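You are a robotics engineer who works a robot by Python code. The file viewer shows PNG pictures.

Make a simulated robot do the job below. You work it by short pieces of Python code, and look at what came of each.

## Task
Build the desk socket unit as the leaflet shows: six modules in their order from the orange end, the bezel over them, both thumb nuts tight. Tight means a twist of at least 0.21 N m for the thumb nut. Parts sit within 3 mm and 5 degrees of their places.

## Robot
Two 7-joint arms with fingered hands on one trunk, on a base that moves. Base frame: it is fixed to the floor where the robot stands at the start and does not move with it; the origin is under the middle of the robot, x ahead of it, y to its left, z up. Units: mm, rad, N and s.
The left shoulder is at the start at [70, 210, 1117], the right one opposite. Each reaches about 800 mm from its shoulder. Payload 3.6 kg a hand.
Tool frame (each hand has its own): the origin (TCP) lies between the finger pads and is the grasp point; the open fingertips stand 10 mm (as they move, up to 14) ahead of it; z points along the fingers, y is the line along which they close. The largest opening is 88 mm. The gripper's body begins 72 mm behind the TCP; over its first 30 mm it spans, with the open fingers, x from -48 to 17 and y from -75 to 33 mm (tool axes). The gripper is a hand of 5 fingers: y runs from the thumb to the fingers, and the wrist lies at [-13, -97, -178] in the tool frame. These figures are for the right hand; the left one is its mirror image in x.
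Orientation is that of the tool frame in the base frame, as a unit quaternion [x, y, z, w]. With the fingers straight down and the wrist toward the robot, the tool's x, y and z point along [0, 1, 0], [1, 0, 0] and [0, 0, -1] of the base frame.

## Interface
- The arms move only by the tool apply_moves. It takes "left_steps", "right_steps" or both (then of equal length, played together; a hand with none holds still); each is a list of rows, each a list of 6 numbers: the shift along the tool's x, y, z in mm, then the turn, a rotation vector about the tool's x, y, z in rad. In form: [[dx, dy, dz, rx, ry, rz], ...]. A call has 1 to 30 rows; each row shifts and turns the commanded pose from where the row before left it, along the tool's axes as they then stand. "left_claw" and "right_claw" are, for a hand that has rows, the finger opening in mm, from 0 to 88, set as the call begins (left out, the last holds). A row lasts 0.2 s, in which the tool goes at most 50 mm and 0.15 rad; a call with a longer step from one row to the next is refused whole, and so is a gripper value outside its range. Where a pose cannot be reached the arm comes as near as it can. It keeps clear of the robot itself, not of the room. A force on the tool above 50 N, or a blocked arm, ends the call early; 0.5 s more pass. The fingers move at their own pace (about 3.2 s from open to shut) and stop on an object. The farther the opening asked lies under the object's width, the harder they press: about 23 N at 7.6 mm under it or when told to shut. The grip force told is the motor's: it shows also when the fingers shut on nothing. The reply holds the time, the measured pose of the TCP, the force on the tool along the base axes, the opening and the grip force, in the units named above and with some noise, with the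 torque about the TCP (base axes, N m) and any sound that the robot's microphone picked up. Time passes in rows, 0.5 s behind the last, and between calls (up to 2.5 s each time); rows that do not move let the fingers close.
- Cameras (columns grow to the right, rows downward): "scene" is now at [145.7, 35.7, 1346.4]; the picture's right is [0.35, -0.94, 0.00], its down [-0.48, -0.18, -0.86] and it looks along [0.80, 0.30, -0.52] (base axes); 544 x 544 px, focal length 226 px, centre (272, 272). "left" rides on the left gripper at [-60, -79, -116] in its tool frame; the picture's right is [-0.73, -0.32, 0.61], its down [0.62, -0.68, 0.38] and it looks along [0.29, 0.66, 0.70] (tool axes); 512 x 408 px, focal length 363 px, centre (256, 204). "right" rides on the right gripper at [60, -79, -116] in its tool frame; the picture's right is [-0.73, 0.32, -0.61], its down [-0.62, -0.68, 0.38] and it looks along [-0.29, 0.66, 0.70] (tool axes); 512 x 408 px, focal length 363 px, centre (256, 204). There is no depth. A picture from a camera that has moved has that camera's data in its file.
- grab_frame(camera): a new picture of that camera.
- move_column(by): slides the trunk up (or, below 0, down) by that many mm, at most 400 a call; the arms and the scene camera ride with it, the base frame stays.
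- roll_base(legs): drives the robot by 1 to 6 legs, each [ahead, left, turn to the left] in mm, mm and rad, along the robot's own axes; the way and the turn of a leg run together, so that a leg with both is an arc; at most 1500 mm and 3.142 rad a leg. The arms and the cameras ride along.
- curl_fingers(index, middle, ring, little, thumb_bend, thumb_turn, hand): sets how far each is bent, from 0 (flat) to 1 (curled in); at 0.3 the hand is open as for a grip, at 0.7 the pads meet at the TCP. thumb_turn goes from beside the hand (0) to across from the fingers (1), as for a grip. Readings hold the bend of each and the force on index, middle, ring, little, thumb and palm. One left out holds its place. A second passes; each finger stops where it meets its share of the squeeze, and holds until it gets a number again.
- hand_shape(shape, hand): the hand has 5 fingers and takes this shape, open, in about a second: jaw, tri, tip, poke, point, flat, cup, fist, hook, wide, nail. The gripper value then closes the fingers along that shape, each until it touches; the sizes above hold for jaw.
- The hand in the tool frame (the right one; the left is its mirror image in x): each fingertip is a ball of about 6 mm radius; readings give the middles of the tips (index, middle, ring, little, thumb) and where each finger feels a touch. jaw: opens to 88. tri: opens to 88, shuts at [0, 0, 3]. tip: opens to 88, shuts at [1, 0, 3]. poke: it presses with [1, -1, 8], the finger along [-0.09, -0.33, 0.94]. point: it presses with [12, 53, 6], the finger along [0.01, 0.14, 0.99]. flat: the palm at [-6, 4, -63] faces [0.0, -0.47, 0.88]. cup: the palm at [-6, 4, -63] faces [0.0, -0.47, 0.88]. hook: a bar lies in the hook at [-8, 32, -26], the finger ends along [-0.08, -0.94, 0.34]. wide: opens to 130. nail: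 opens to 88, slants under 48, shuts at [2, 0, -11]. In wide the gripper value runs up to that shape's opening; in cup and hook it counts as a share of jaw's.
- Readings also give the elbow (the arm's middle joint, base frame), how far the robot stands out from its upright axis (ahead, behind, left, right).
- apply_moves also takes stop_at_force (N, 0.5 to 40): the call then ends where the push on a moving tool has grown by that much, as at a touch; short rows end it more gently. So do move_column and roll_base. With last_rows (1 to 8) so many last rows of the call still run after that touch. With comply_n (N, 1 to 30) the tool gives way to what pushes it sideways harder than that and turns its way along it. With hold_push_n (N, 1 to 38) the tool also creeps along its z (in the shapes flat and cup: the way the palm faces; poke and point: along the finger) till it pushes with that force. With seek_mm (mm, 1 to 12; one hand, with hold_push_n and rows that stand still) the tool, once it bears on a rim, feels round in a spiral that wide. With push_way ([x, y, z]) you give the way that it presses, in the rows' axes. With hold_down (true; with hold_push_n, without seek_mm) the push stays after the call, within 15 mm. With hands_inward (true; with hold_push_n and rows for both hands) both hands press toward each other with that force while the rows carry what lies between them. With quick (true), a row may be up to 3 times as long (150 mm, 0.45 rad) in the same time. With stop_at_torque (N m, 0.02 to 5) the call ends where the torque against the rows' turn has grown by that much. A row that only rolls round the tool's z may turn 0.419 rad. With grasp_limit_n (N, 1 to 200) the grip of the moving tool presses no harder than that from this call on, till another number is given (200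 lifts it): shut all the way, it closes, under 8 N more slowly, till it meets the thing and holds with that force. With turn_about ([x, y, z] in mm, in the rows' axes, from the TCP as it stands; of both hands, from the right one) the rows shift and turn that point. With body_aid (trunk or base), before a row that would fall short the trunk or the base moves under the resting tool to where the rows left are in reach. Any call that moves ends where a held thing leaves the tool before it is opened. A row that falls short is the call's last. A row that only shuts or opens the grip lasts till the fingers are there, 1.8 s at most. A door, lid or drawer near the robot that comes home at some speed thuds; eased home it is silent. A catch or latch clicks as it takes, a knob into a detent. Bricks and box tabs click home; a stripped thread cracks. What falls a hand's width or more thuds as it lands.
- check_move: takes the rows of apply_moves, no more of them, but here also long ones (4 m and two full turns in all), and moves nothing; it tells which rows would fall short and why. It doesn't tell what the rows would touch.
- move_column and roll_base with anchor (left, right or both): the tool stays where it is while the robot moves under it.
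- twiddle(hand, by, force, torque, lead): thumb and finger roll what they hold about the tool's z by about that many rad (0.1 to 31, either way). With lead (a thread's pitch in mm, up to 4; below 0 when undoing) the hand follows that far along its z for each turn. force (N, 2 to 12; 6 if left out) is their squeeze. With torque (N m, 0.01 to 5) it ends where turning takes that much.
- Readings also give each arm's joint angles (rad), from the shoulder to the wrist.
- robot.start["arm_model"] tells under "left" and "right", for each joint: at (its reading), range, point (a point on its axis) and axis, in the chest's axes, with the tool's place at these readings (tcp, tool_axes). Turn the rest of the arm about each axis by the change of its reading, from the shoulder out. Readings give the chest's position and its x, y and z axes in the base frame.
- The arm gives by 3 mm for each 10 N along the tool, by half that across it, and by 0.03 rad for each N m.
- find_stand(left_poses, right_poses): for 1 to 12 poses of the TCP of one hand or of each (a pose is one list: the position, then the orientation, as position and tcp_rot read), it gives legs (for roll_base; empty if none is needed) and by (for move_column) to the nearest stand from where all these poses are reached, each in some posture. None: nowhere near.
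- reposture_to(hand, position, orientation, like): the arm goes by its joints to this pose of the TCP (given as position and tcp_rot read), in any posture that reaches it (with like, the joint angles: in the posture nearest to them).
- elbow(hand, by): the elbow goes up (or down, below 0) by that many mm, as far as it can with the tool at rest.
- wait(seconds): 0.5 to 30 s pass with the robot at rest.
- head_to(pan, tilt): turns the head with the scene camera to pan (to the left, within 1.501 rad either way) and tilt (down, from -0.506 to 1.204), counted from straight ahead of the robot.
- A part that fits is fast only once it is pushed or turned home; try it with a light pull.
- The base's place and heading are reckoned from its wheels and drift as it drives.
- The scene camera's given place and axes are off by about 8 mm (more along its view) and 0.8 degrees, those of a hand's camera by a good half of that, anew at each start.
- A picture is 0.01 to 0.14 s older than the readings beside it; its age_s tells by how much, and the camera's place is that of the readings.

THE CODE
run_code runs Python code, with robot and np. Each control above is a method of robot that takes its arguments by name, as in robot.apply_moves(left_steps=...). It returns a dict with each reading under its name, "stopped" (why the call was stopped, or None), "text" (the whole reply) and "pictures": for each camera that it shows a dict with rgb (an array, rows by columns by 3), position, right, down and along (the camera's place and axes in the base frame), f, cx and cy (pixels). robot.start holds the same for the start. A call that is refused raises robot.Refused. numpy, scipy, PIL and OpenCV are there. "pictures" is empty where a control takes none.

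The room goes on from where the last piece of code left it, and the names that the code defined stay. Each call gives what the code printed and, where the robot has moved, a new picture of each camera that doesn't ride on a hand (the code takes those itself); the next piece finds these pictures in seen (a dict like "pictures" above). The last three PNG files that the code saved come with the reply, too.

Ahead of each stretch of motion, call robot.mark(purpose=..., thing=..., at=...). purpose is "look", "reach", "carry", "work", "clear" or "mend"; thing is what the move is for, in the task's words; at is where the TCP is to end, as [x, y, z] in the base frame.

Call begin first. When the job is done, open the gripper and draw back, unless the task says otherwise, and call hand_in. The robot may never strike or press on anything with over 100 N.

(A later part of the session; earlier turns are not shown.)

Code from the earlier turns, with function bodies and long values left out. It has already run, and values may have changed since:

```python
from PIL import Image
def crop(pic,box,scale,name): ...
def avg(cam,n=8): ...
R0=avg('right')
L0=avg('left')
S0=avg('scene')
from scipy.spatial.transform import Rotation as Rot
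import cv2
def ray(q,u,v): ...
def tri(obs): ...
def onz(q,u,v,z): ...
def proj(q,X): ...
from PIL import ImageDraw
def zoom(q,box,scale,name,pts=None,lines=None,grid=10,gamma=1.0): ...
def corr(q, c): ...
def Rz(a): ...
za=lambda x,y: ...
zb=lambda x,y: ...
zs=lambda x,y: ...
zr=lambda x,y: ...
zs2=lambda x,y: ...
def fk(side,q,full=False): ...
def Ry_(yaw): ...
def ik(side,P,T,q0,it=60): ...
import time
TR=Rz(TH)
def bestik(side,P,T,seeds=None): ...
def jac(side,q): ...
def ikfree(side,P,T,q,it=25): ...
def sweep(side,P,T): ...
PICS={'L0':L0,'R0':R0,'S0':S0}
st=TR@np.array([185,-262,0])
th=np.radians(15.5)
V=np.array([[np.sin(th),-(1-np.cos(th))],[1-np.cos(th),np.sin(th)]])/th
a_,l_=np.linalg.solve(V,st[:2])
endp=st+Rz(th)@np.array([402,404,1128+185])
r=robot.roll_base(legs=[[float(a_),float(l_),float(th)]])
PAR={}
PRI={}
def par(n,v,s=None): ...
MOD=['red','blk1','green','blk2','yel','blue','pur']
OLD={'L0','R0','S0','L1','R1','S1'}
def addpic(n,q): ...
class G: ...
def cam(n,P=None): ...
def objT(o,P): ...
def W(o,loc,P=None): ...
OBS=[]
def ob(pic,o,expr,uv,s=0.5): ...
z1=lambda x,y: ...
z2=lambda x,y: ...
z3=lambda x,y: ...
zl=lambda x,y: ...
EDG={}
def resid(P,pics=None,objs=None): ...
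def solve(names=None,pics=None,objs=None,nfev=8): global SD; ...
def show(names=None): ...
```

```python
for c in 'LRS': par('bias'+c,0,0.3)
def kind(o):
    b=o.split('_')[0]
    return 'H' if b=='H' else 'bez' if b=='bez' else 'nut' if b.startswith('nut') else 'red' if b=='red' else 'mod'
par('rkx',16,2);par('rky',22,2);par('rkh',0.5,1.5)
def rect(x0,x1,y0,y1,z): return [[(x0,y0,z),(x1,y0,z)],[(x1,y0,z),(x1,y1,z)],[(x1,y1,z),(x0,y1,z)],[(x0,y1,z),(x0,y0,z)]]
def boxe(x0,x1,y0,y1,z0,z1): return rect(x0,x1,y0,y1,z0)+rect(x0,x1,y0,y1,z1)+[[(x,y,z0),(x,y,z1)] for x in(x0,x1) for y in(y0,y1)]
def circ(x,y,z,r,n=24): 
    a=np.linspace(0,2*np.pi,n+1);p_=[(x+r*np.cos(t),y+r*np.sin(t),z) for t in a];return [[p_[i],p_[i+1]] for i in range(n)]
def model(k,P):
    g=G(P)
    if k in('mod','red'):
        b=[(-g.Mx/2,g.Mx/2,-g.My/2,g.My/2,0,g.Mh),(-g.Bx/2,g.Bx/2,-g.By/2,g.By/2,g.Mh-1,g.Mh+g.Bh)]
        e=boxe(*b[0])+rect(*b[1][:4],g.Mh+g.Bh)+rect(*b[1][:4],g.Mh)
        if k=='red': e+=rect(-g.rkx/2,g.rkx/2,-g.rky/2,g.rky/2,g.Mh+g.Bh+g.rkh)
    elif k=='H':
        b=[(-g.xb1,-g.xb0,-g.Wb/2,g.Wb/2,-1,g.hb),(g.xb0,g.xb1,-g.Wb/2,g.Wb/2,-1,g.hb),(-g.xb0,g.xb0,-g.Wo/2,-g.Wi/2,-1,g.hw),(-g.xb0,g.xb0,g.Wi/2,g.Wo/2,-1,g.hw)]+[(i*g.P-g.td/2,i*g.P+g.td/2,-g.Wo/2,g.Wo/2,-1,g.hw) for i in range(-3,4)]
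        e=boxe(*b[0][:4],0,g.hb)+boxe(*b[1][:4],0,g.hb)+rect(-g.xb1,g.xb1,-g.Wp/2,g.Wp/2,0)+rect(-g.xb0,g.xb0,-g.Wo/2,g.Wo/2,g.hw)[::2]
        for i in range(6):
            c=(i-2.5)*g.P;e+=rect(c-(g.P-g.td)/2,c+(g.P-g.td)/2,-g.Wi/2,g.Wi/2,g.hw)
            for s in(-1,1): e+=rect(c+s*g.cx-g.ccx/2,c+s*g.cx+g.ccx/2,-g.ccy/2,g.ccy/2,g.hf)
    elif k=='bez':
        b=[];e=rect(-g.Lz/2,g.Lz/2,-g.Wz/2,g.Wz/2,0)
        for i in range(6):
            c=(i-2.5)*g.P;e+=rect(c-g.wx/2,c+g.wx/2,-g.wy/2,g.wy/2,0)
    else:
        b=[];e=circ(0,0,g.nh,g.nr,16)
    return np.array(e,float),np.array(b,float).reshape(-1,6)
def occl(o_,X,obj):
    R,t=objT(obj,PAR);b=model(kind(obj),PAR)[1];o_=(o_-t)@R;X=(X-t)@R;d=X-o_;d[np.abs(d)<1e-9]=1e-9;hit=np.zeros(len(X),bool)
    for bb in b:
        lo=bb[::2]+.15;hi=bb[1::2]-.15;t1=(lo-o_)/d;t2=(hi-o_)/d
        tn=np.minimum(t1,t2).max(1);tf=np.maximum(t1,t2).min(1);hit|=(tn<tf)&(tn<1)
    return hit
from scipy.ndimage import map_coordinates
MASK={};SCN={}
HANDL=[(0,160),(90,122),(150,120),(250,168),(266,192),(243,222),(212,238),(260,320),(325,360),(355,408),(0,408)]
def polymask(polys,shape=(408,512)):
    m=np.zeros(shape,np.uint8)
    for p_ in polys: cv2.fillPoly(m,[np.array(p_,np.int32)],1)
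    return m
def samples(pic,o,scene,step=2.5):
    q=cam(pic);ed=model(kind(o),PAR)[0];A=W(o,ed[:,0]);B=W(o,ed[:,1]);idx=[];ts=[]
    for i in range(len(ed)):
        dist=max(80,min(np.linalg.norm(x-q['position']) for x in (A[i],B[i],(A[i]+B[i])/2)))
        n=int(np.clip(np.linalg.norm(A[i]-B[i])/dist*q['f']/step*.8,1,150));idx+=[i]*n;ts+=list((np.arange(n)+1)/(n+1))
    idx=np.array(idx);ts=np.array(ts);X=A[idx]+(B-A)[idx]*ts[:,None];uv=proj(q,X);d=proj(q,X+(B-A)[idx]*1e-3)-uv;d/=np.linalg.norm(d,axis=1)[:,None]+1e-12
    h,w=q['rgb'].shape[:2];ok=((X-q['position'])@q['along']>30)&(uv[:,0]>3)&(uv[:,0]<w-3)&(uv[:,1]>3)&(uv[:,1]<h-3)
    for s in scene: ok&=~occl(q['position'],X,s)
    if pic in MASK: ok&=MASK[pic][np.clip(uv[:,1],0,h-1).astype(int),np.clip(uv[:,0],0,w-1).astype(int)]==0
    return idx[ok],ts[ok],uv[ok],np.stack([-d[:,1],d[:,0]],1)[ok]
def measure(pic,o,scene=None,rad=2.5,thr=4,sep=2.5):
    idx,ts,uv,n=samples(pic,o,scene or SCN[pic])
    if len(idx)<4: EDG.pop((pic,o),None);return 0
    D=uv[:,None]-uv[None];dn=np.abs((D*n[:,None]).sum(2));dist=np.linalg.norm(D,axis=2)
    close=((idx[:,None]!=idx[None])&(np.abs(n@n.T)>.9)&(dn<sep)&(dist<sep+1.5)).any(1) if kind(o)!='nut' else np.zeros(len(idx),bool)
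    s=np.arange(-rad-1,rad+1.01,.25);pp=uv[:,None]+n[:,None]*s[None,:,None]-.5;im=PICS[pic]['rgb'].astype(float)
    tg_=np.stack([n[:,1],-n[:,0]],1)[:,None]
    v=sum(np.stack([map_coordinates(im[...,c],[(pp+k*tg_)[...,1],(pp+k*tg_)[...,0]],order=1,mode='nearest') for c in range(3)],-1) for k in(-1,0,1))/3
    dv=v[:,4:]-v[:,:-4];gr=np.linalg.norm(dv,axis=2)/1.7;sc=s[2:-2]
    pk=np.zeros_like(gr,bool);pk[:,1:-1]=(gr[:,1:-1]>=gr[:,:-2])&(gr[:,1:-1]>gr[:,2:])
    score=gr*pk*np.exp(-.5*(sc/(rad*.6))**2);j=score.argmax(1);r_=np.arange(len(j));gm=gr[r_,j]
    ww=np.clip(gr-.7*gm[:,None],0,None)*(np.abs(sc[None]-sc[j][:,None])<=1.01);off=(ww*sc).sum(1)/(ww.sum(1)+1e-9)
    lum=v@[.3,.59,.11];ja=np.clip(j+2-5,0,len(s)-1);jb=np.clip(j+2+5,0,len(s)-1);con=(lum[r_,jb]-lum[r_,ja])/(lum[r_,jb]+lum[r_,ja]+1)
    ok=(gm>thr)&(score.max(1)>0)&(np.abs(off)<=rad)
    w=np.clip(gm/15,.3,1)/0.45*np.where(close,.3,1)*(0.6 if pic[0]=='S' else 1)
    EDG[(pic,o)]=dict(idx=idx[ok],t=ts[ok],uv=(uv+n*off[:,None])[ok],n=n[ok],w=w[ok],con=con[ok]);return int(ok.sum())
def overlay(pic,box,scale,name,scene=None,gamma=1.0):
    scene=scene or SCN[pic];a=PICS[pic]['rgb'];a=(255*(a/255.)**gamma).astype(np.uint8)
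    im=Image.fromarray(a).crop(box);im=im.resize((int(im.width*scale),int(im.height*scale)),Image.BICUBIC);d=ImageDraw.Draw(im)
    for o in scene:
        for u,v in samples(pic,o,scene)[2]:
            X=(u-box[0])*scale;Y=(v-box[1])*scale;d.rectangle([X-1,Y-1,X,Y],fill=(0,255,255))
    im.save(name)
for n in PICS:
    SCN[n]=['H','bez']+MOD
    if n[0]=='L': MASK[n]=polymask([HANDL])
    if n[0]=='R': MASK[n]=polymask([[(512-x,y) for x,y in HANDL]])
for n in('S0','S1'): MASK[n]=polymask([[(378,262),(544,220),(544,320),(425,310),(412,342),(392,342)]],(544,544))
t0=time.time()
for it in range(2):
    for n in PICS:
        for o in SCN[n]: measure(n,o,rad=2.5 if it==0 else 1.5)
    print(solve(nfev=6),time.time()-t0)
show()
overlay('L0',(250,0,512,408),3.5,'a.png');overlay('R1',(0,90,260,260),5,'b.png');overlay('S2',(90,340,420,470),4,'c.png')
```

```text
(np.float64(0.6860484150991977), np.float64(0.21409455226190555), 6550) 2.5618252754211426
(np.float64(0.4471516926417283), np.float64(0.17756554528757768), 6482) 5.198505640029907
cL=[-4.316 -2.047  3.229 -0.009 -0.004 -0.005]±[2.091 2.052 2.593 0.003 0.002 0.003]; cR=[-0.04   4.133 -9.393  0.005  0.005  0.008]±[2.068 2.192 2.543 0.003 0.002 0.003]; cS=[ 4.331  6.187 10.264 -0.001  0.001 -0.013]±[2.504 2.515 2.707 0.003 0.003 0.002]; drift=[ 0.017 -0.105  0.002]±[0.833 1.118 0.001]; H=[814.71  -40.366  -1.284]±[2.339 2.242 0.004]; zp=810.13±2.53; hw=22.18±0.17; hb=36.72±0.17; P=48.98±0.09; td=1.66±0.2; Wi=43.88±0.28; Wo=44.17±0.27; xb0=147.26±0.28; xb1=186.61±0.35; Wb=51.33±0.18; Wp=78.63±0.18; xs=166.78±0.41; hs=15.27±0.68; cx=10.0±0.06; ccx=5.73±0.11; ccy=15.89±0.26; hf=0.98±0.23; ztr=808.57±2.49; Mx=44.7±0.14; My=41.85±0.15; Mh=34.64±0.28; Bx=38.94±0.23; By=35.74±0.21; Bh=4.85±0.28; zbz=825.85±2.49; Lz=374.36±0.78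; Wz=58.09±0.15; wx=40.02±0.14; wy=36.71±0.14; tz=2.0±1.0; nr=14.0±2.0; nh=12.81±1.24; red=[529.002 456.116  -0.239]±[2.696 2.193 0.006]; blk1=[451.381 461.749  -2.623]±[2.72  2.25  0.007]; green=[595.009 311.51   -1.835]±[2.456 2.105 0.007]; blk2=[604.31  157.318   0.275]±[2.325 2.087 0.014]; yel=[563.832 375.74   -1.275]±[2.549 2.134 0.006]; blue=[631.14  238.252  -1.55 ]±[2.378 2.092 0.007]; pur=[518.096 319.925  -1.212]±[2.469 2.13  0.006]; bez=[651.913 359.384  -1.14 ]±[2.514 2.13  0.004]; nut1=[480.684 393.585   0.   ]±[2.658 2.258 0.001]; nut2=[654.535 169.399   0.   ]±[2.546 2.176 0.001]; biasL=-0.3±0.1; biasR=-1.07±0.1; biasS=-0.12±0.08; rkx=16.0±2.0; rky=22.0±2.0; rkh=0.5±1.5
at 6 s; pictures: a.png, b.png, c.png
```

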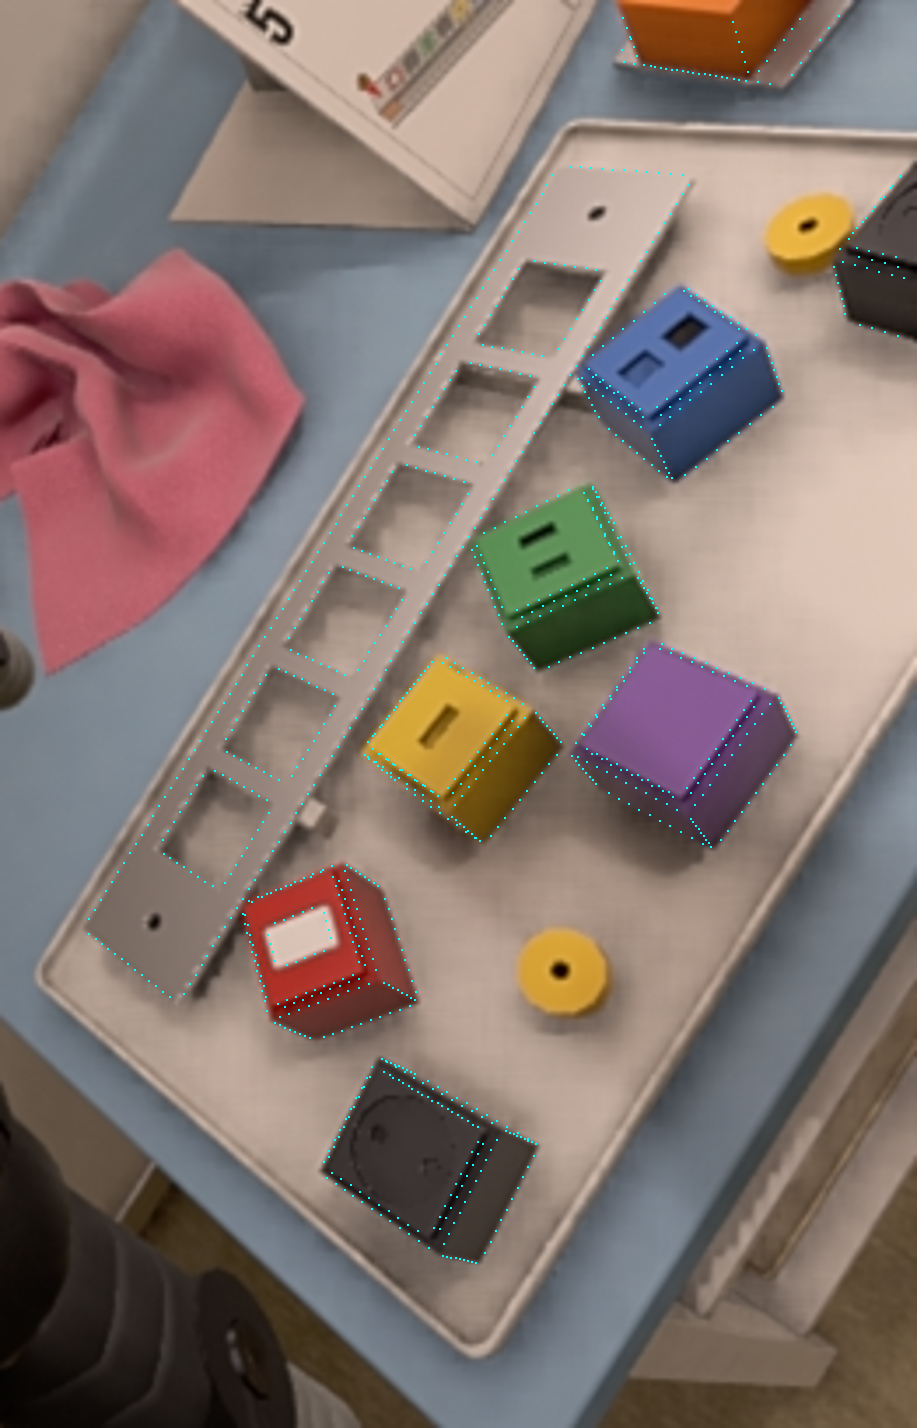

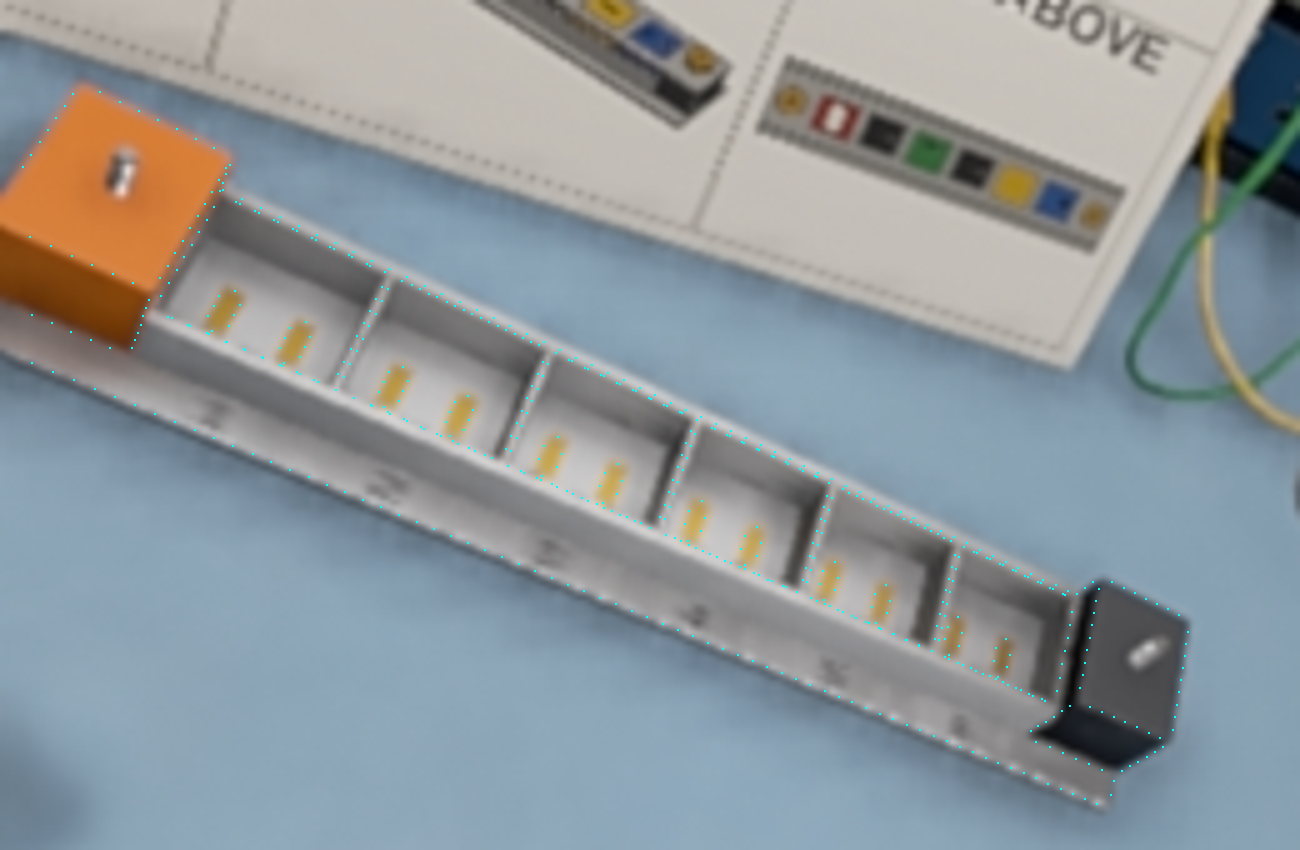

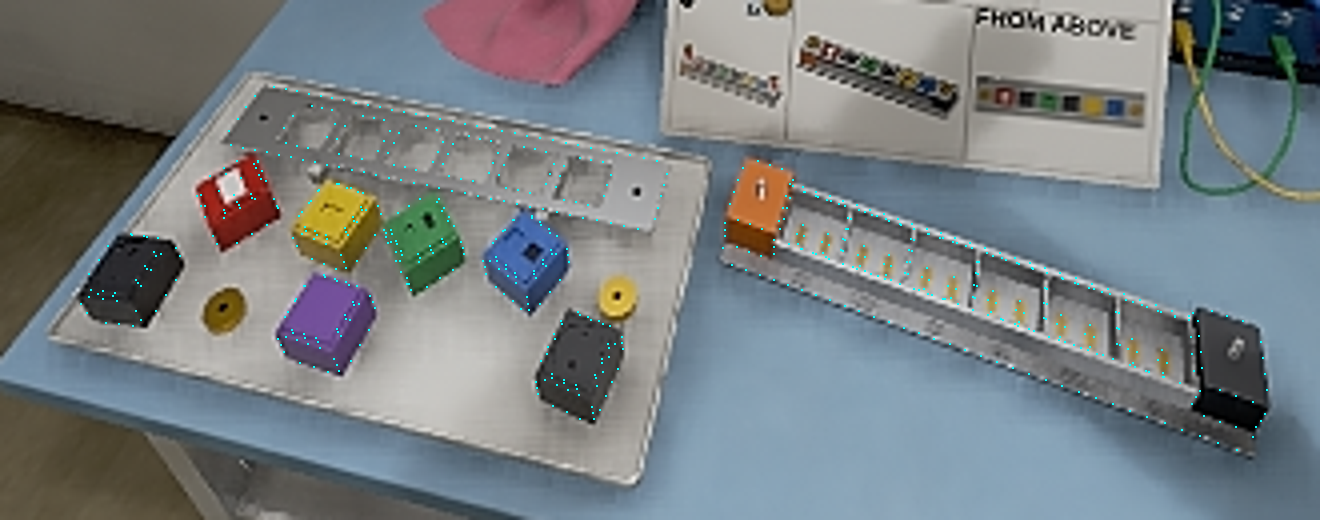

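```python
print(kind('red'),len(model('red',PAR)[0]),np.unique(EDG[('L0','red')]['idx']),SD['rkx'],PAR['rkx'])
for c in 'LRS': par('i'+c,[0,0,0,0],[.01,.02,2,2])
_cam0=cam
def cam(n,P=None):
    P=P or PAR;q=_cam0(n,P);i=P['i'+n[0]];q['f']=q['f']*(1+i[0]);q['k1']=i[1];q['cx']=q['cx']+i[2];q['cy']=q['cy']+i[3];return q
def proj(q,X):
    d=np.array(X,float)-q['position'];z=d@q['along'];x=(d@q['right'])/z;y=(d@q['down'])/z;s=1+q.get('k1',0)*np.minimum(x*x+y*y,3)
    return np.stack([q['cx']+q['f']*x*s,q['cy']+q['f']*y*s],-1)
def ray(q,u,v):
    x=(u-q['cx'])/q['f'];y=(v-q['cy'])/q['f'];s=1
    for i in range(6): s=1+q.get('k1',0)*(x*x+y*y)/s/s
    d=q['along']+q['right']*x/s+q['down']*y/s
    return np.array(q['position'],float),d/np.linalg.norm(d)
PAR['Wi'][0]=42;PAR['Wo'][0]=48
for it in range(2):
    for n in PICS:
        for o in SCN[n]: measure(n,o,rad=1.5)
    print(solve(nfev=9))
show();show(['e'+n for n in PICS])
```

```text
red 24 [ 0  3  4  5  6  7  8  9 10 12 13 14 15 16 19] [2.] [16.]
(np.float64(0.4606384066828581), np.float64(0.17561771260686812), 6373)
(np.float64(0.44299203077545385), np.float64(0.17211729316361257), 6439)
cL=[-4.02  -2.59   1.478 -0.008 -0.001 -0.004]±[2.143 2.119 2.828 0.003 0.003 0.003]; cR=[-1.45   3.893 -8.243  0.004  0.004  0.005]±[2.17  2.239 2.852 0.003 0.003 0.003]; cS=[ 3.88   4.563  9.338 -0.002 -0.001 -0.012]±[2.779 2.736 4.595 0.005 0.004 0.002]; drift=[1.74  0.04  0.002]±[1.057 1.139 0.001]; H=[815.825 -40.567  -1.282]±[2.434 2.314 0.004]; zp=808.65±2.62; hw=20.81±0.2; hb=36.3±0.2; P=48.68±0.12; td=1.51±0.21; Wi=43.96±0.3; Wo=47.26±0.35; xb0=146.43±0.37; xb1=185.55±0.47; Wb=50.9±0.21; Wp=78.31±0.27; xs=165.77±0.49; hs=15.27±0.69; cx=9.93±0.06; ccx=5.73±0.11; ccy=15.91±0.27; hf=0.55±0.23; ztr=808.05±2.54; Mx=44.44±0.17; My=41.58±0.18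; Mh=34.32±0.28; Bx=38.69±0.24; By=35.67±0.23; Bh=4.91±0.26; zbz=824.91±2.57; Lz=372.0±1.02; Wz=57.68±0.22; wx=39.77±0.15; wy=36.45±0.17; tz=2.0±1.0; nr=14.0±2.0; nh=12.69±1.24; red=[531.003 453.213  -0.243]±[2.802 2.328 0.006]; blk1=[453.836 459.244  -2.627]±[2.84  2.364 0.007]; green=[596.403 309.399  -1.839]±[2.546 2.194 0.007]; blk2=[605.699 156.234   0.277]±[2.41  2.132 0.014]; yel=[565.527 373.327  -1.277]±[2.646 2.243 0.006]; blue=[632.366 236.574  -1.552]±[2.462 2.162 0.007]; pur=[520.014 317.966  -1.213]±[2.573 2.208 0.007]; bez=[653.209 356.838  -1.141]±[2.621 2.252 0.004]; nut1=[482.886 391.348   0.   ]±[2.769 2.35  0.001]; nut2=[655.623 168.181   0.   ]±[2.617 2.227 0.001]; biasL=-0.32±0.1; biasR=-1.21±0.1; biasS=-0.12±0.08; rkx=15.02±0.28; rky=25.0±0.37; rkh=-0.13±0.39; iL=[ 0.009  0.004 -1.354  0.192]±[0.003 0.003 1.145 0.962]; iR=[ 0.008 -0.001  0.485  0.183]±[0.003 0.003 1.179 0.944]; iS=[ 0.005  0.006 -1.01  -0.893]±[0.005 0.003 0.671 1.134]
eL0=[-0.063  0.279  0.008 -0.001 -0.     0.001]±[0.233 0.231 0.239 0.001 0.001 0.001]; eR0=[ 0.15  -0.173 -0.149  0.001  0.     0.   ]±[0.235 0.235 0.242 0.001 0.001 0.001]; eS0=[ 0.005 -0.03   0.017  0.     0.    -0.   ]±[0.24  0.241 0.247 0.001 0.001 0.001]; eL1=[ 0.241 -0.176  0.178  0.001  0.001 -0.001]±[0.233 0.233 0.234 0.001 0.001 0.001]; eR1=[-0.063  0.165  0.07  -0.001 -0.    -0.   ]±[0.238 0.237 0.241 0.001 0.001 0.001]; eS1=[-0.039 -0.019  0.003  0.    -0.    -0.   ]±[0.242 0.242 0.246 0.001 0.001 0.001]; eL2=[-0.206 -0.121 -0.18  -0.    -0.001 -0.001]±[0.239 0.238 0.24  0.001 0.001 0.001]; eR2=[-0.097  0.035  0.047 -0.    -0.     0.   ]±[0.241 0.241 0.245 0.001 0.001 0.001]; eS2=[ 0.043  0.06  -0.013 -0.     0.     0.   ]±[0.242 0.241 0.247 0.001 0.001 0.001]
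at 6 s; pictures: none, as the robot has not moved
```

```python
LAST=r
def keep(r):
    global LAST; LAST=r; return r
def pose(side,r=None):
    r=r or LAST
    return np.array(r[side+'_position'],float),Rot.from_quat(r[side+'_tcp_rot']).as_matrix()
def yawof(R): return np.degrees(np.arctan2(R[1,1],R[0,1]))
def brief(side='left',r=None):
    r=r or LAST;p_,R=pose(side,r)
    print(f"t={r['t']} {side} p={p_} yaw={yawof(R):.1f} z={R[:,2]} F={r[side+'_wrist_force']} T={r[side+'_wrist_torque']} gap={r[side+'_finger_gap']} grip={r[side+'_grip_force']} ff={r[side+'_finger forces']} stop={r['stopped']}")
    print('   tips',r[side+'_fingertips'],'q',r[side+'_joint angles'])
    std=set(robot.start.keys())
    ex={k:v for k,v in r.items() if k not in std}
    if ex: print('   extra',ex)
def torows(p0,R0,poses):
    rows=[]
    for p_,R in poses:
        rows.append([float(x) for x in np.r_[R0.T@(p_-p0),Rot.from_matrix(R0.T@R).as_rotvec()]]);p0,R0=p_,R
    return rows
from scipy.spatial.transform import Slerp
from scipy.ndimage import gaussian_filter1d
def path(p0,R0,wps,step=40,astep=0.13,n=None,blend=12):
    Ps=[p0]+[np.array(w[0],float) for w in wps];Rs=[R0]+[w[1] for w in wps]
    L=[max(np.linalg.norm(Ps[i+1]-Ps[i]),np.linalg.norm(Rot.from_matrix(Rs[i].T@Rs[i+1]).as_rotvec())*step/astep,1e-3) for i in range(len(wps))]
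    s=np.r_[0,np.cumsum(L)];N=400;ss=np.linspace(0,s[-1],N);X=np.stack([np.interp(ss,s,[p_[k] for p_ in Ps]) for k in range(3)],1)
    if len(wps)>1 and blend:
        Xp=np.vstack([2*X[0]-X[:0:-1],X,2*X[-1]-X[-2::-1]]);X=gaussian_filter1d(Xp,min(blend/s[-1]*N,N/5),axis=0)[N-1:2*N-1]
    if n is None: n=max(2,int(np.ceil(s[-1]/step+1.6)))
    w=np.ones(n);w[0]=w[-1]=.4
    if n>3: w[1]=w[-2]=.8
    u=np.clip(np.cumsum(w)/w.sum()*s[-1],0,s[-1]);sl=Slerp(s,Rot.from_matrix(Rs))
    return [(np.array([np.interp(x,ss,X[:,k]) for k in range(3)]),sl(x).as_matrix()) for x in u]
def rowsto(side,wps,**k):
    p0,R0=pose(side);return torows(p0,R0,path(p0,R0,wps,**k))
def go(side,wps,claw=None,step=40,astep=.13,blend=12,check=True,**kw):
    rows=rowsto(side,wps,step=step,astep=astep,blend=blend);a={side+'_steps':rows}
    if check:
        c=robot.check_move(**a)
        if 'short' in c['text']: print('CHECK',c['text']);raise RuntimeError('short')
    if claw is not None: a[side+'_claw']=claw
    r=keep(robot.apply_moves(**a,**kw));brief(side);return r
Y=lambda d:Ry_(np.radians(d))
robot.mark(purpose='reach',thing='red module',at=[531,453,836])
keep(robot.hand_shape(shape='tri',hand='left'));brief();print(LAST['left_bend'])
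q=avg('left',2);Image.fromarray(q['rgb']).save('a.png');zoom(avg('scene',3),(40,180,180,300),7,'b.png')
print(robot.check_move(left_steps=rowsto('left',[((525,440,960),Y(76))])))
print(robot.check_move(left_steps=rowsto('left',[((525,440,960),Y(76)),((531,453,836),Y(76))])))
```

```text
t=6.5 left p=[ 555.3  327.6 1313.1] yaw=15.1 z=[-0.001 -0.002 -1.   ] F=[0.0, -0.4, -0.6] T=[-0.03, 0.05, 0.02] gap=86.5 grip=0.1 ff=[0.0, 0.0, 0.0, 0.1, 0.0, 0.1] stop=None
   tips [[-6.4, 49.4, 2.2], [6.6, 49.7, 2.7], [20.7, -6.3, -41.2], [30.6, -7.9, -46.1], [0.1, -50.4, 1.4]] q [0.56, 2.025, -0.185, 2.04, 1.881, -1.138, 0.377]
[0.31, 0.3, 0.91, 0.92, 0.3, 0.97]
{'stopped': None, 'text': 'every row is in reach\nleft fingertips at the last pose, as now bent (base frame): [[543.0, 483.0, 959.0], [529.0, 487.0, 958.0], [502.0, 436.0, 1003.0], [492.0, 437.0, 1007.0], [512.0, 388.0, 960.0]]', 'every row is in reach': '', 'left fingertips at the last pose, as now bent (base frame)': [[543.0, 483.0, 959.0], [529.0, 487.0, 958.0], [502.0, 436.0, 1003.0], [492.0, 437.0, 1007.0], [512.0, 388.0, 960.0]], 'pictures': {}}
{'stopped': None, 'text': 'every row is in reach\nleft fingertips at the last pose, as now bent (base frame): [[549.0, 496.0, 835.0], [535.0, 500.0, 834.0], [508.0, 449.0, 879.0], [498.0, 450.0, 883.0], [518.0, 402.0, 836.0]]', 'every row is in reach': '', 'left fingertips at the last pose, as now bent (base frame)': [[549.0, 496.0, 835.0], [535.0, 500.0, 834.0], [508.0, 449.0, 879.0], [498.0, 450.0, 883.0], [518.0, 402.0, 836.0]], 'pictures': {}}
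at 6 s; pictures: scene, a.png, b.png
```

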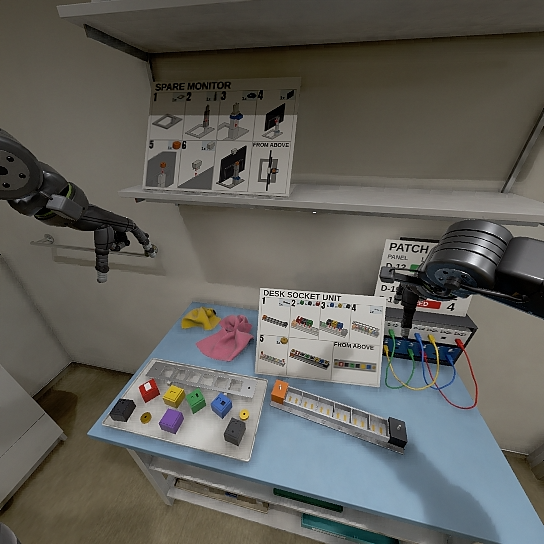

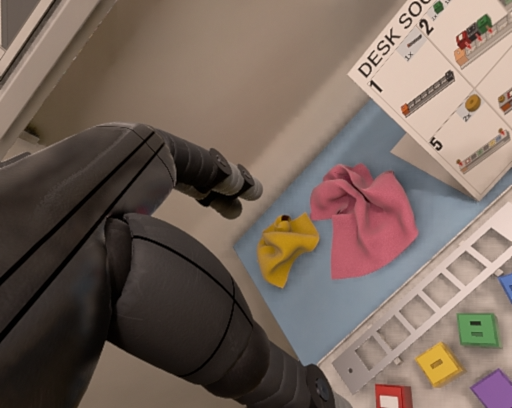

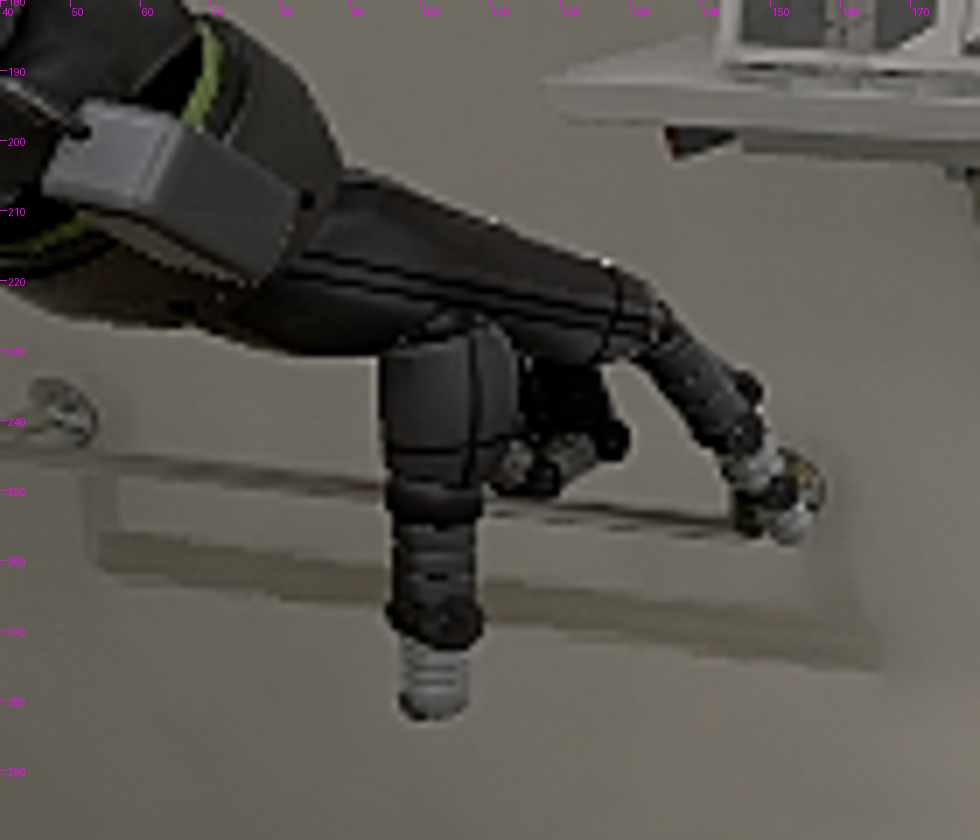

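```python
for i in range(4):
    q=robot.grab_frame(camera='left')['pictures']['left'];print(q['position'],q['along'],q['age_s'])
print(PICS['L2']['position'],PICS['L2']['along'])
def shift(a,b,box):
    A=cv2.cvtColor(a,cv2.COLOR_RGB2GRAY)[box[1]:box[3],box[0]:box[2]].astype(np.float32);B=cv2.cvtColor(b,cv2.COLOR_RGB2GRAY)[box[1]:box[3],box[0]:box[2]].astype(np.float32)
    return cv2.findTransformECC(A,B,np.eye(2,3,dtype=np.float32),cv2.MOTION_TRANSLATION)[1][:,2]
q=avg('left');print(shift(PICS['L2']['rgb'],q['rgb'],(350,200,512,400)))
qr=avg('right');print(qr['position'],PICS['R2']['position'],shift(PICS['R2']['rgb'],qr['rgb'],(0,100,200,400)))
print(proj(q,[565,373,846])-proj(PICS['L2'],[565,373,846]),proj(qr,[850,-130,830])-proj(PICS['R2'],[850,-130,830]))
p_,R=pose('left');print(R.T@(q['position']-p_),R.T@q['right'],R.T@q['down'],R.T@q['along'])
p_,R=pose('left',robot.start);print(R.T@(L0['position']-p_),R.T@L0['right'],R.T@L0['down'],R.T@L0['along'])
p_,R=pose('left',r);print(R.T@(PICS['L2']['position']-p_))
print(LAST['text'])
```

```text
[ 496.6  247.1 1429.6] [ 0.559  0.449 -0.697] 0.037
[ 496.6  247.1 1429.6] [ 0.559  0.449 -0.697] 0.037
[ 496.6  247.1 1429.6] [ 0.559  0.449 -0.697] 0.037
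[ 496.6  247.1 1429.6] [ 0.559  0.449 -0.697] 0.037
[ 495.1  247.6 1428.3] [ 0.557  0.45  -0.698]
[0.152 0.342]
[ 748.8  -71.9 1331.9] [ 747.9  -72.6 1333.2] [-0.096 -0.024]
[0.289 2.619] [0.027 0.501]
[ -62.551  -77.844 -116.301] [-0.727 -0.322  0.606] [ 0.623 -0.681  0.385] [0.289 0.658 0.696]
[ -61.864  -79.464 -116.1  ] [-0.725 -0.323  0.608] [ 0.624 -0.682  0.382] [0.292 0.656 0.696]
[ -60.436  -77.996 -114.503]
t: 6.5
left_position: [555.3, 327.6, 1313.1]
left_tcp_rot: [0.608, 0.794, -0.001, 0.0]
left_wrist_force: [0.0, -0.4, -0.6]
left_wrist_torque: [-0.03, 0.05, 0.02]
left_finger_gap: 86.5
left_grip_force: 0.1
left_shape: tri
left_bend: [0.31, 0.3, 0.91, 0.92, 0.3, 0.97]
left_finger forces: [0.0, 0.0, 0.0, 0.1, 0.0, 0.1]
left_fingertips: [[-6.4, 49.4, 2.2], [6.6, 49.7, 2.7], [20.7, -6.3, -41.2], [30.6, -7.9, -46.1], [0.1, -50.4, 1.4]]
left_joint angles: [0.56, 2.025, -0.185, 2.04, 1.881, -1.138, 0.377]
left_elbow: [173.1, 309.8, 1427.2]
right_position: [840.0, -109.7, 1215.2]
right_tcp_rot: [0.608, 0.794, -0.001, 0.0]
right_wrist_force: [0.3, 0.2, -0.4]
right_wrist_torque: [0.02, 0.01, 0.04]
right_finger_gap: 87.8
right_grip_force: 0.2
right_shape: jaw
right_bend: [0.3, 0.3, 0.3, 0.3, 0.3, 0.97]
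right_finger forces: [0.1, 0.0, 0.0, 0.1, 0.0, 0.1]
right_fingertips: [[5.2, 48.2, 2.2], [-9.4, 49.2, 3.4], [-23.4, 50.5, -0.2], [-36.6, 47.8, -15.9], [-0.2, -50.6, 0.8]]
right_joint angles: [1.812, 0.616, -1.585, 1.808, -1.955, 1.412, -1.918]
right_elbow: [689.9, -435.4, 1364.9]
trunk travel left (down, up): [-838.0, 102.0]
robot x, y, heading: [273.3, -165.2, 0.262]
stands out: [625.0, 267.0, 563.0, 424.0]
chest position: [276.8, -166.4, 1302.6]
chest axes: [[0.9653, 0.2611, -0.0022], [-0.2611, 0.9653, -0.0009], [0.0019, 0.0015, 1.0]]
head pan, tilt: [0.356, 0.541]
at 6 s; pictures: none, as the robot has not moved
```

```python
MT={'left':np.array([-60.4,-78.8,-115.9]),'right':np.array([60.4,-78.8,-115.9])}
def orth(M): U,_,Vt=np.linalg.svd(M);return U@Vt
MR={'left':orth(np.array([[-.7255,-.3228,.6078],[.624,-.6815,.3826],[.2906,.6567,.6959]]).T),'right':orth(np.array([[-.7255,.3228,-.6078],[-.624,-.6815,.3826],[-.2906,.6567,.6959]]).T)}
SIDE={'L':'left','R':'right'}
def fakecam(side,p_,R):
    M=R@MR[side];return dict(position=p_+R@MT[side],right=M[:,0],down=M[:,1],along=M[:,2],f=363.3,cx=256.,cy=204.)
for n in PICS: PRI['e'+n]=(np.zeros(6),np.array([.8,.8,.8,.001,.001,.001]))
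for c in 'LRS': PRI['i'+c]=(np.zeros(4),np.array([.006,.01,1,1]))
print(solve(nfev=9));show()
def cmdpose(side):
    c=robot.check_move(**{side+'_steps':[[0,0,0,0,0,0]]});T=np.array([v for k,v in c.items() if k.startswith(side+' fingertips')][0])
    R=pose(side)[1];return (T-np.array(LAST[side+'_fingertips'])@R.T).mean(0)
print(cmdpose('left'),cmdpose('left'),cmdpose('right'))
HY=np.degrees(PAR['H'][2])+90
for X_,Y_,z,y in [(330,-60,950,60),(330,-90,950,75),(300,-120,960,60),(300,-100,930,75),(280,-130,960,55)]:
    P_=W('H',(X_,Y_,0));P_[2]=z;fc=fakecam('right',P_,Y(HY+y))
    print(P_,y,proj(fc,W('H',[(-165,0,36),(-120,0,30),(0,0,30),(120,0,30),(165,0,36)])).round(0).tolist(),robot.check_move(right_steps=rowsto('right',[(P_,Y(HY+y))]))['text'][:60])
```

```text
(np.float64(0.4406560564979184), np.float64(0.16970806648747636), 6439)
cL=[-3.421 -2.823  1.594 -0.006 -0.001 -0.005]±[2.196 2.166 2.929 0.003 0.003 0.003]; cR=[-1.855  3.584 -8.415  0.004  0.004  0.005]±[2.23  2.279 2.962 0.003 0.003 0.003]; cS=[ 3.618  4.118 10.404 -0.002 -0.001 -0.013]±[2.824 2.801 4.236 0.004 0.004 0.002]; drift=[ 2.621 -0.475  0.002]±[1.298 1.324 0.001]; H=[813.654 -39.93   -1.281]±[2.594 2.414 0.004]; zp=813.15±3.05; hw=20.75±0.21; hb=36.11±0.23; P=48.51±0.18; td=1.53±0.21; Wi=43.79±0.32; Wo=47.1±0.37; xb0=145.87±0.53; xb1=184.84±0.67; Wb=50.69±0.24; Wp=77.97±0.33; xs=165.15±0.65; hs=15.16±0.68; cx=9.89±0.06; ccx=5.71±0.11; ccy=15.87±0.27; hf=0.55±0.23; ztr=812.14±3.0; Mx=44.25±0.2; My=41.38±0.2; Mh=34.12±0.3; Bx=38.49±0.26; By=35.51±0.24; Bh=4.91±0.26; zbz=829.17±3.0; Lz=370.75±1.4; Wz=57.46±0.25; wx=39.63±0.18; wy=36.31±0.19; tz=2.0±1.0; nr=14.0±2.0; nh=12.61±1.23; red=[530.02  451.843  -0.242]±[2.885 2.531 0.006]; blk1=[453.382 457.76   -2.626]±[2.942 2.572 0.007]; green=[595.168 308.611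  -1.839]±[2.63  2.308 0.007]; blk2=[604.514 156.112   0.28 ]±[2.503 2.205 0.014]; yel=[564.388 372.313  -1.276]±[2.729 2.392 0.006]; blue=[631.015 236.083  -1.552]±[2.552 2.249 0.007]; pur=[519.173 317.188  -1.214]±[2.661 2.326 0.007]; bez=[651.607 355.879  -1.14 ]±[2.702 2.392 0.004]; nut1=[482.213 390.226   0.   ]±[2.862 2.506 0.001]; nut2=[654.233 167.942   0.   ]±[2.708 2.298 0.001]; biasL=-0.33±0.1; biasR=-1.21±0.1; biasS=-0.12±0.08; rkx=14.88±0.28; rky=24.9±0.37; rkh=-0.09±0.38; iL=[ 0.004  0.005 -0.319 -0.46 ]±[0.004 0.003 0.824 0.749]; iR=[ 0.003 -0.003 -0.217  0.294]±[0.004 0.003 0.863 0.791]; iS=[ 0.002  0.006 -0.666 -0.566]±[0.004 0.003 0.593 0.818]
[ 554.61   324.612 1314.224] [ 554.61   324.612 1314.224] [ 838.423 -110.535 1216.09 ]
[ 850.306 -373.331  950.   ] 60 [[212.0, -84.0], [211.0, -58.0], [214.0, 7.0], [218.0, 91.0], [224.0, 126.0]] right hand would fall short: row 7, 8, 9, 10, 11 (row 7: joi
[ 821.554 -381.891  950.   ] 75 [[303.0, 1.0], [298.0, 20.0], [293.0, 72.0], [285.0, 143.0], [285.0, 173.0]] right hand would fall short: row 7, 8, 9, 10, 11, 12 (row 7:
[ 784.241 -361.698  960.   ] 60 [[247.0, -35.0], [247.0, -10.0], [254.0, 57.0], [263.0, 141.0], [271.0, 176.0]] right hand would fall short: row 8, 9, 10, 11 (row 8: joint 
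[ 803.409 -355.992  930.   ] 75 [[317.0, 6.0], [313.0, 26.0], [309.0, 82.0], [304.0, 160.0], [306.0, 194.0]] right hand would fall short: row 7, 8, 9, 10, 11, 12 (row 7:
[ 768.95  -345.383  960.   ] 55 [[229.0, -43.0], [231.0, -16.0], [244.0, 57.0], [261.0, 147.0], [272.0, 184.0]] right hand would fall short: row 8, 9, 10, 11 (row 8: joint
at 6 s; pictures: scene
```

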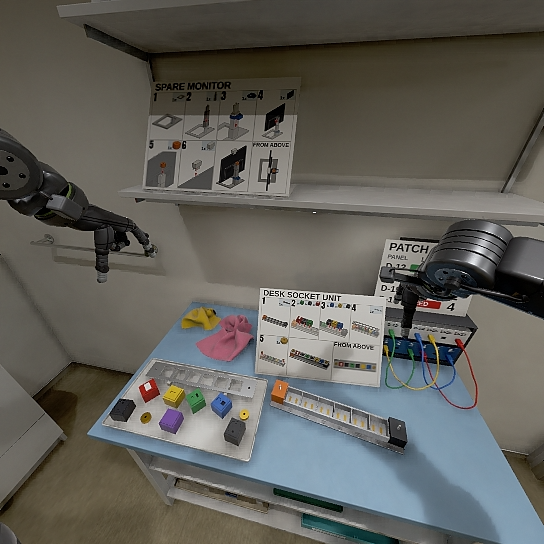

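```python
def YP(y,pit=0,roll=0): return Y(y)@Rot.from_rotvec([-np.radians(pit),0,0]).as_matrix()@Rot.from_rotvec([0,np.radians(roll),0]).as_matrix()
for X_,Y_,z,y,pt in [(330,-60,950,60,0),(300,-60,980,60,20),(300,-80,1000,55,20),(300,-100,1000,45,20),(280,-130,1000,40,20),(300,-60,1020,60,15)]:
    P_=W('H',(X_,Y_,0));P_[2]=z;R_=YP(HY+y,pt);fc=fakecam('right',P_,R_)
    print(P_,y,pt,proj(fc,W('H',[(-165,0,36),(-120,0,30),(0,0,30),(120,0,30),(165,0,36)])).round(0).tolist(),robot.check_move(right_steps=rowsto('right',[(P_,R_)]))['text'].split('right fingertips')[0])
```

```text
[ 850.306 -373.331  950.   ] 60 0 [[212.0, -84.0], [211.0, -58.0], [214.0, 7.0], [218.0, 91.0], [224.0, 126.0]] right hand would fall short: row 7, 8, 9, 10, 11 (row 7: joint 7 at its end (1 is at the shoulder); short by 24.0 mm and 0.07 rad; another posture of the arm reaches the last pose; with body_aid the robot looks for a place from which the rows are in reach)

[ 841.747 -344.579  980.   ] 60 20 [[131.0, 46.0], [131.0, 66.0], [139.0, 120.0], [150.0, 195.0], [159.0, 228.0]] right hand would fall short: row 7, 8, 9, 10, 11 (row 7: joint 7 at its end (1 is at the shoulder); short by 17.0 mm and 0.07 rad; another posture of the arm reaches the last pose; with body_aid the robot looks for a place from which the rows are in reach)

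[ 822.578 -350.285 1000.   ] 55 20 [[110.0, 47.0], [112.0, 68.0], [125.0, 126.0], [142.0, 203.0], [153.0, 236.0]] right hand would fall short: row 7, 8, 9, 10 (row 7: joint 7 at its end (1 is at the shoulder); short by 27.0 mm and 0.087 rad; another posture of the arm reaches the last pose; with body_aid the robot looks for a place from which the rows are in reach)

[ 803.409 -355.992 1000.   ] 45 20 [[65.0, 18.0], [71.0, 42.0], [96.0, 107.0], [128.0, 189.0], [146.0, 222.0]] right hand would fall short: row 8, 9, 10 (row 8: joint 3, 7 at its end (1 is at the shoulder); short by 22.0 mm and 0.07 rad; another posture of the arm reaches the last pose; with body_aid the robot looks for a place from which the rows are in reach)

[ 768.95  -345.383 1000.   ] 40 20 [[60.0, 19.0], [69.0, 46.0], [103.0, 115.0], [144.0, 198.0], [165.0, 231.0]] right hand would fall short: row 9, 10 (row 9: joint 3, 7 at its end (1 is at the shoulder); short by 19.0 mm and 0.052 rad; another posture of the arm reaches the last pose; with body_aid the robot looks for a place from which the rows are in reach)

[ 841.747 -344.579 1020.   ] 60 15 [[134.0, 46.0], [133.0, 67.0], [137.0, 124.0], [142.0, 201.0], [148.0, 235.0]] right hand would fall short: row 7, 8, 9, 10, 11 (row 7: joint 7 at its end (1 is at the shoulder); short by 17.0 mm and 0.07 rad; another posture of the arm reaches the last pose; with body_aid the robot looks for a place from which the rows are in reach)
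at 6 s; pictures: scene
```

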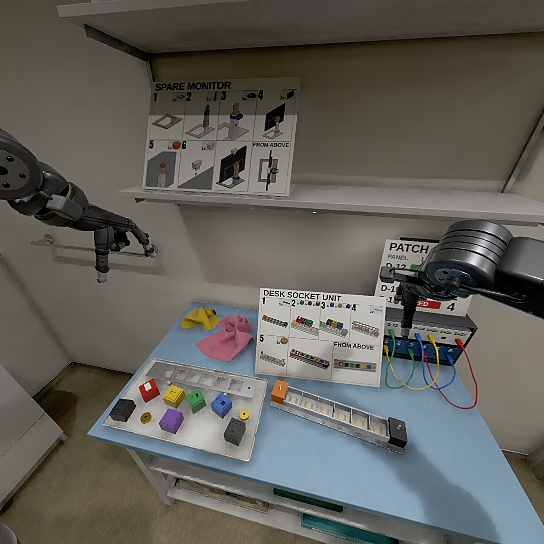

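```python
p0,R0_=pose('right')
for X_,Y_,z,y,pt in [(300,-60,980,60,20),(300,-30,1000,70,15),(290,0,1000,80,15),(300,-60,1060,60,5),(300,-30,1060,70,5),(280,-30,1080,65,0)]:
    P_=W('H',(X_,Y_,0));P_[2]=z;R_=YP(HY+y,pt);fc=fakecam('right',P_,R_)
    print(P_,y,pt,proj(fc,W('H',[(-165,0,36),(-120,0,30),(0,0,30),(120,0,30),(165,0,36)])).round(0).tolist())
    for nm,w in [('direct',[(P_,R_)]),('yaw first',[(p0+(P_-p0)*[.5,.5,.4],YP(HY+y,0)),(P_,R_)]),('pitch first',[(p0+(P_-p0)*[.5,.5,.5],YP(HY+10,pt)),(P_,R_)])]:
        print('    ',nm,robot.check_move(right_steps=rowsto('right',w))['text'].split('right fingertips')[0][:130].strip())
```

```text
[ 841.747 -344.579  980.   ] 60 20 [[131.0, 46.0], [131.0, 66.0], [139.0, 120.0], [150.0, 195.0], [159.0, 228.0]]
     direct right hand would fall short: row 7, 8, 9, 10, 11 (row 7: joint 7 at its end (1 is at the shoulder); short by 17.0 mm and 0.07 rad;
     yaw first right hand would fall short: row 8, 9, 10, 11, 12, 13 (row 8: joint 7 at its end (1 is at the shoulder); short by 16.0 mm and 0.12
     pitch first right hand would fall short: row 11, 13 (row 11: joint 3, 5 at its end (1 is at the shoulder); short by 24.0 mm and 0.122 rad; ano
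[ 870.5   -336.019 1000.   ] 70 15 [[172.0, 58.0], [168.0, 76.0], [162.0, 126.0], [154.0, 197.0], [153.0, 229.0]]
     direct right hand would fall short: row 7, 8, 9, 10, 11, 12 (row 7: joint 7 at its end (1 is at the shoulder); short by 19.0 mm and 0.087
     yaw first right hand would fall short: row 8, 9, 10, 11, 13, 15 (row 8: joint 7 at its end (1 is at the shoulder); short by 13.0 mm and 0.12
     pitch first right hand would fall short: row 9, 10, 11, 12, 13, 14 (row 9: joint 3, 7 at its end (1 is at the shoulder); short by 11.0 mm and
[ 896.399 -317.875 1000.   ] 80 15 [[198.0, 83.0], [191.0, 98.0], [176.0, 141.0], [152.0, 206.0], [143.0, 236.0]]
     direct right hand would fall short: row 7, 8, 9, 10, 11, 12, 13 (row 7: joint 7 at its end (1 is at the shoulder); short by 22.0 mm and 0
     yaw first right hand would fall short: row 7, 8, 9, 10, 11, 12 (row 7: joint 7 at its end (1 is at the shoulder); short by 4.0 mm and 0.035
     pitch first right hand would fall short: row 9, 10, 11, 12, 13, 14, 15 (row 9: joint 7 at its end (1 is at the shoulder); short by 15.0 mm and
[ 841.747 -344.579 1060.   ] 60 5 [[156.0, 22.0], [154.0, 45.0], [153.0, 107.0], [153.0, 186.0], [155.0, 220.0]]
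     direct right hand would fall short: row 6, 7, 8, 9, 10 (row 6: joint 7 at its end (1 is at the shoulder); short by 3.0 mm and 0.017 rad;
     yaw first right hand would fall short: row 7, 8, 9, 10, 11, 12, 13 (row 7: joint 7 at its end (1 is at the shoulder); short by 4.0 mm and 0.
     pitch first right hand would fall short: row 8, 9, 10, 11, 12 (row 8: joint 7 at its end (1 is at the shoulder); short by 8.0 mm and 0.052 rad
[ 870.5   -336.019 1060.   ] 70 5 [[186.0, 44.0], [180.0, 64.0], [169.0, 119.0], [154.0, 193.0], [149.0, 225.0]]
     direct right hand would fall short: row 7, 8, 9, 10, 11, 12 (row 7: joint 7 at its end (1 is at the shoulder); short by 18.0 mm and 0.087
     yaw first right hand would fall short: row 7, 8, 9, 10, 11, 12, 13, 14 (row 7: joint 7 at its end (1 is at the shoulder); short by 5.0 mm an
     pitch first right hand would fall short: row 9, 10, 11, 12, 13, 14 (row 9: joint 7 at its end (1 is at the shoulder); short by 14.0 mm and 0.1
[ 864.793 -316.85  1080.   ] 65 0 [[172.0, 23.0], [167.0, 47.0], [158.0, 110.0], [146.0, 192.0], [142.0, 227.0]]
     direct right hand would fall short: row 7, 8, 9, 10, 11 (row 7: joint 7 at its end (1 is at the shoulder); short by 21.0 mm and 0.105 rad
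     yaw first right hand would fall short: row 7, 8, 9, 10, 11, 12, 13 (row 7: joint 7 at its end (1 is at the shoulder); short by 4.0 mm and 0.
     pitch first right hand would fall short: row 8, 9, 10, 11, 12, 13 (row 8: joint 7 at its end (1 is at the shoulder); short by 5.0 mm and 0.035
at 6 s; pictures: scene
```

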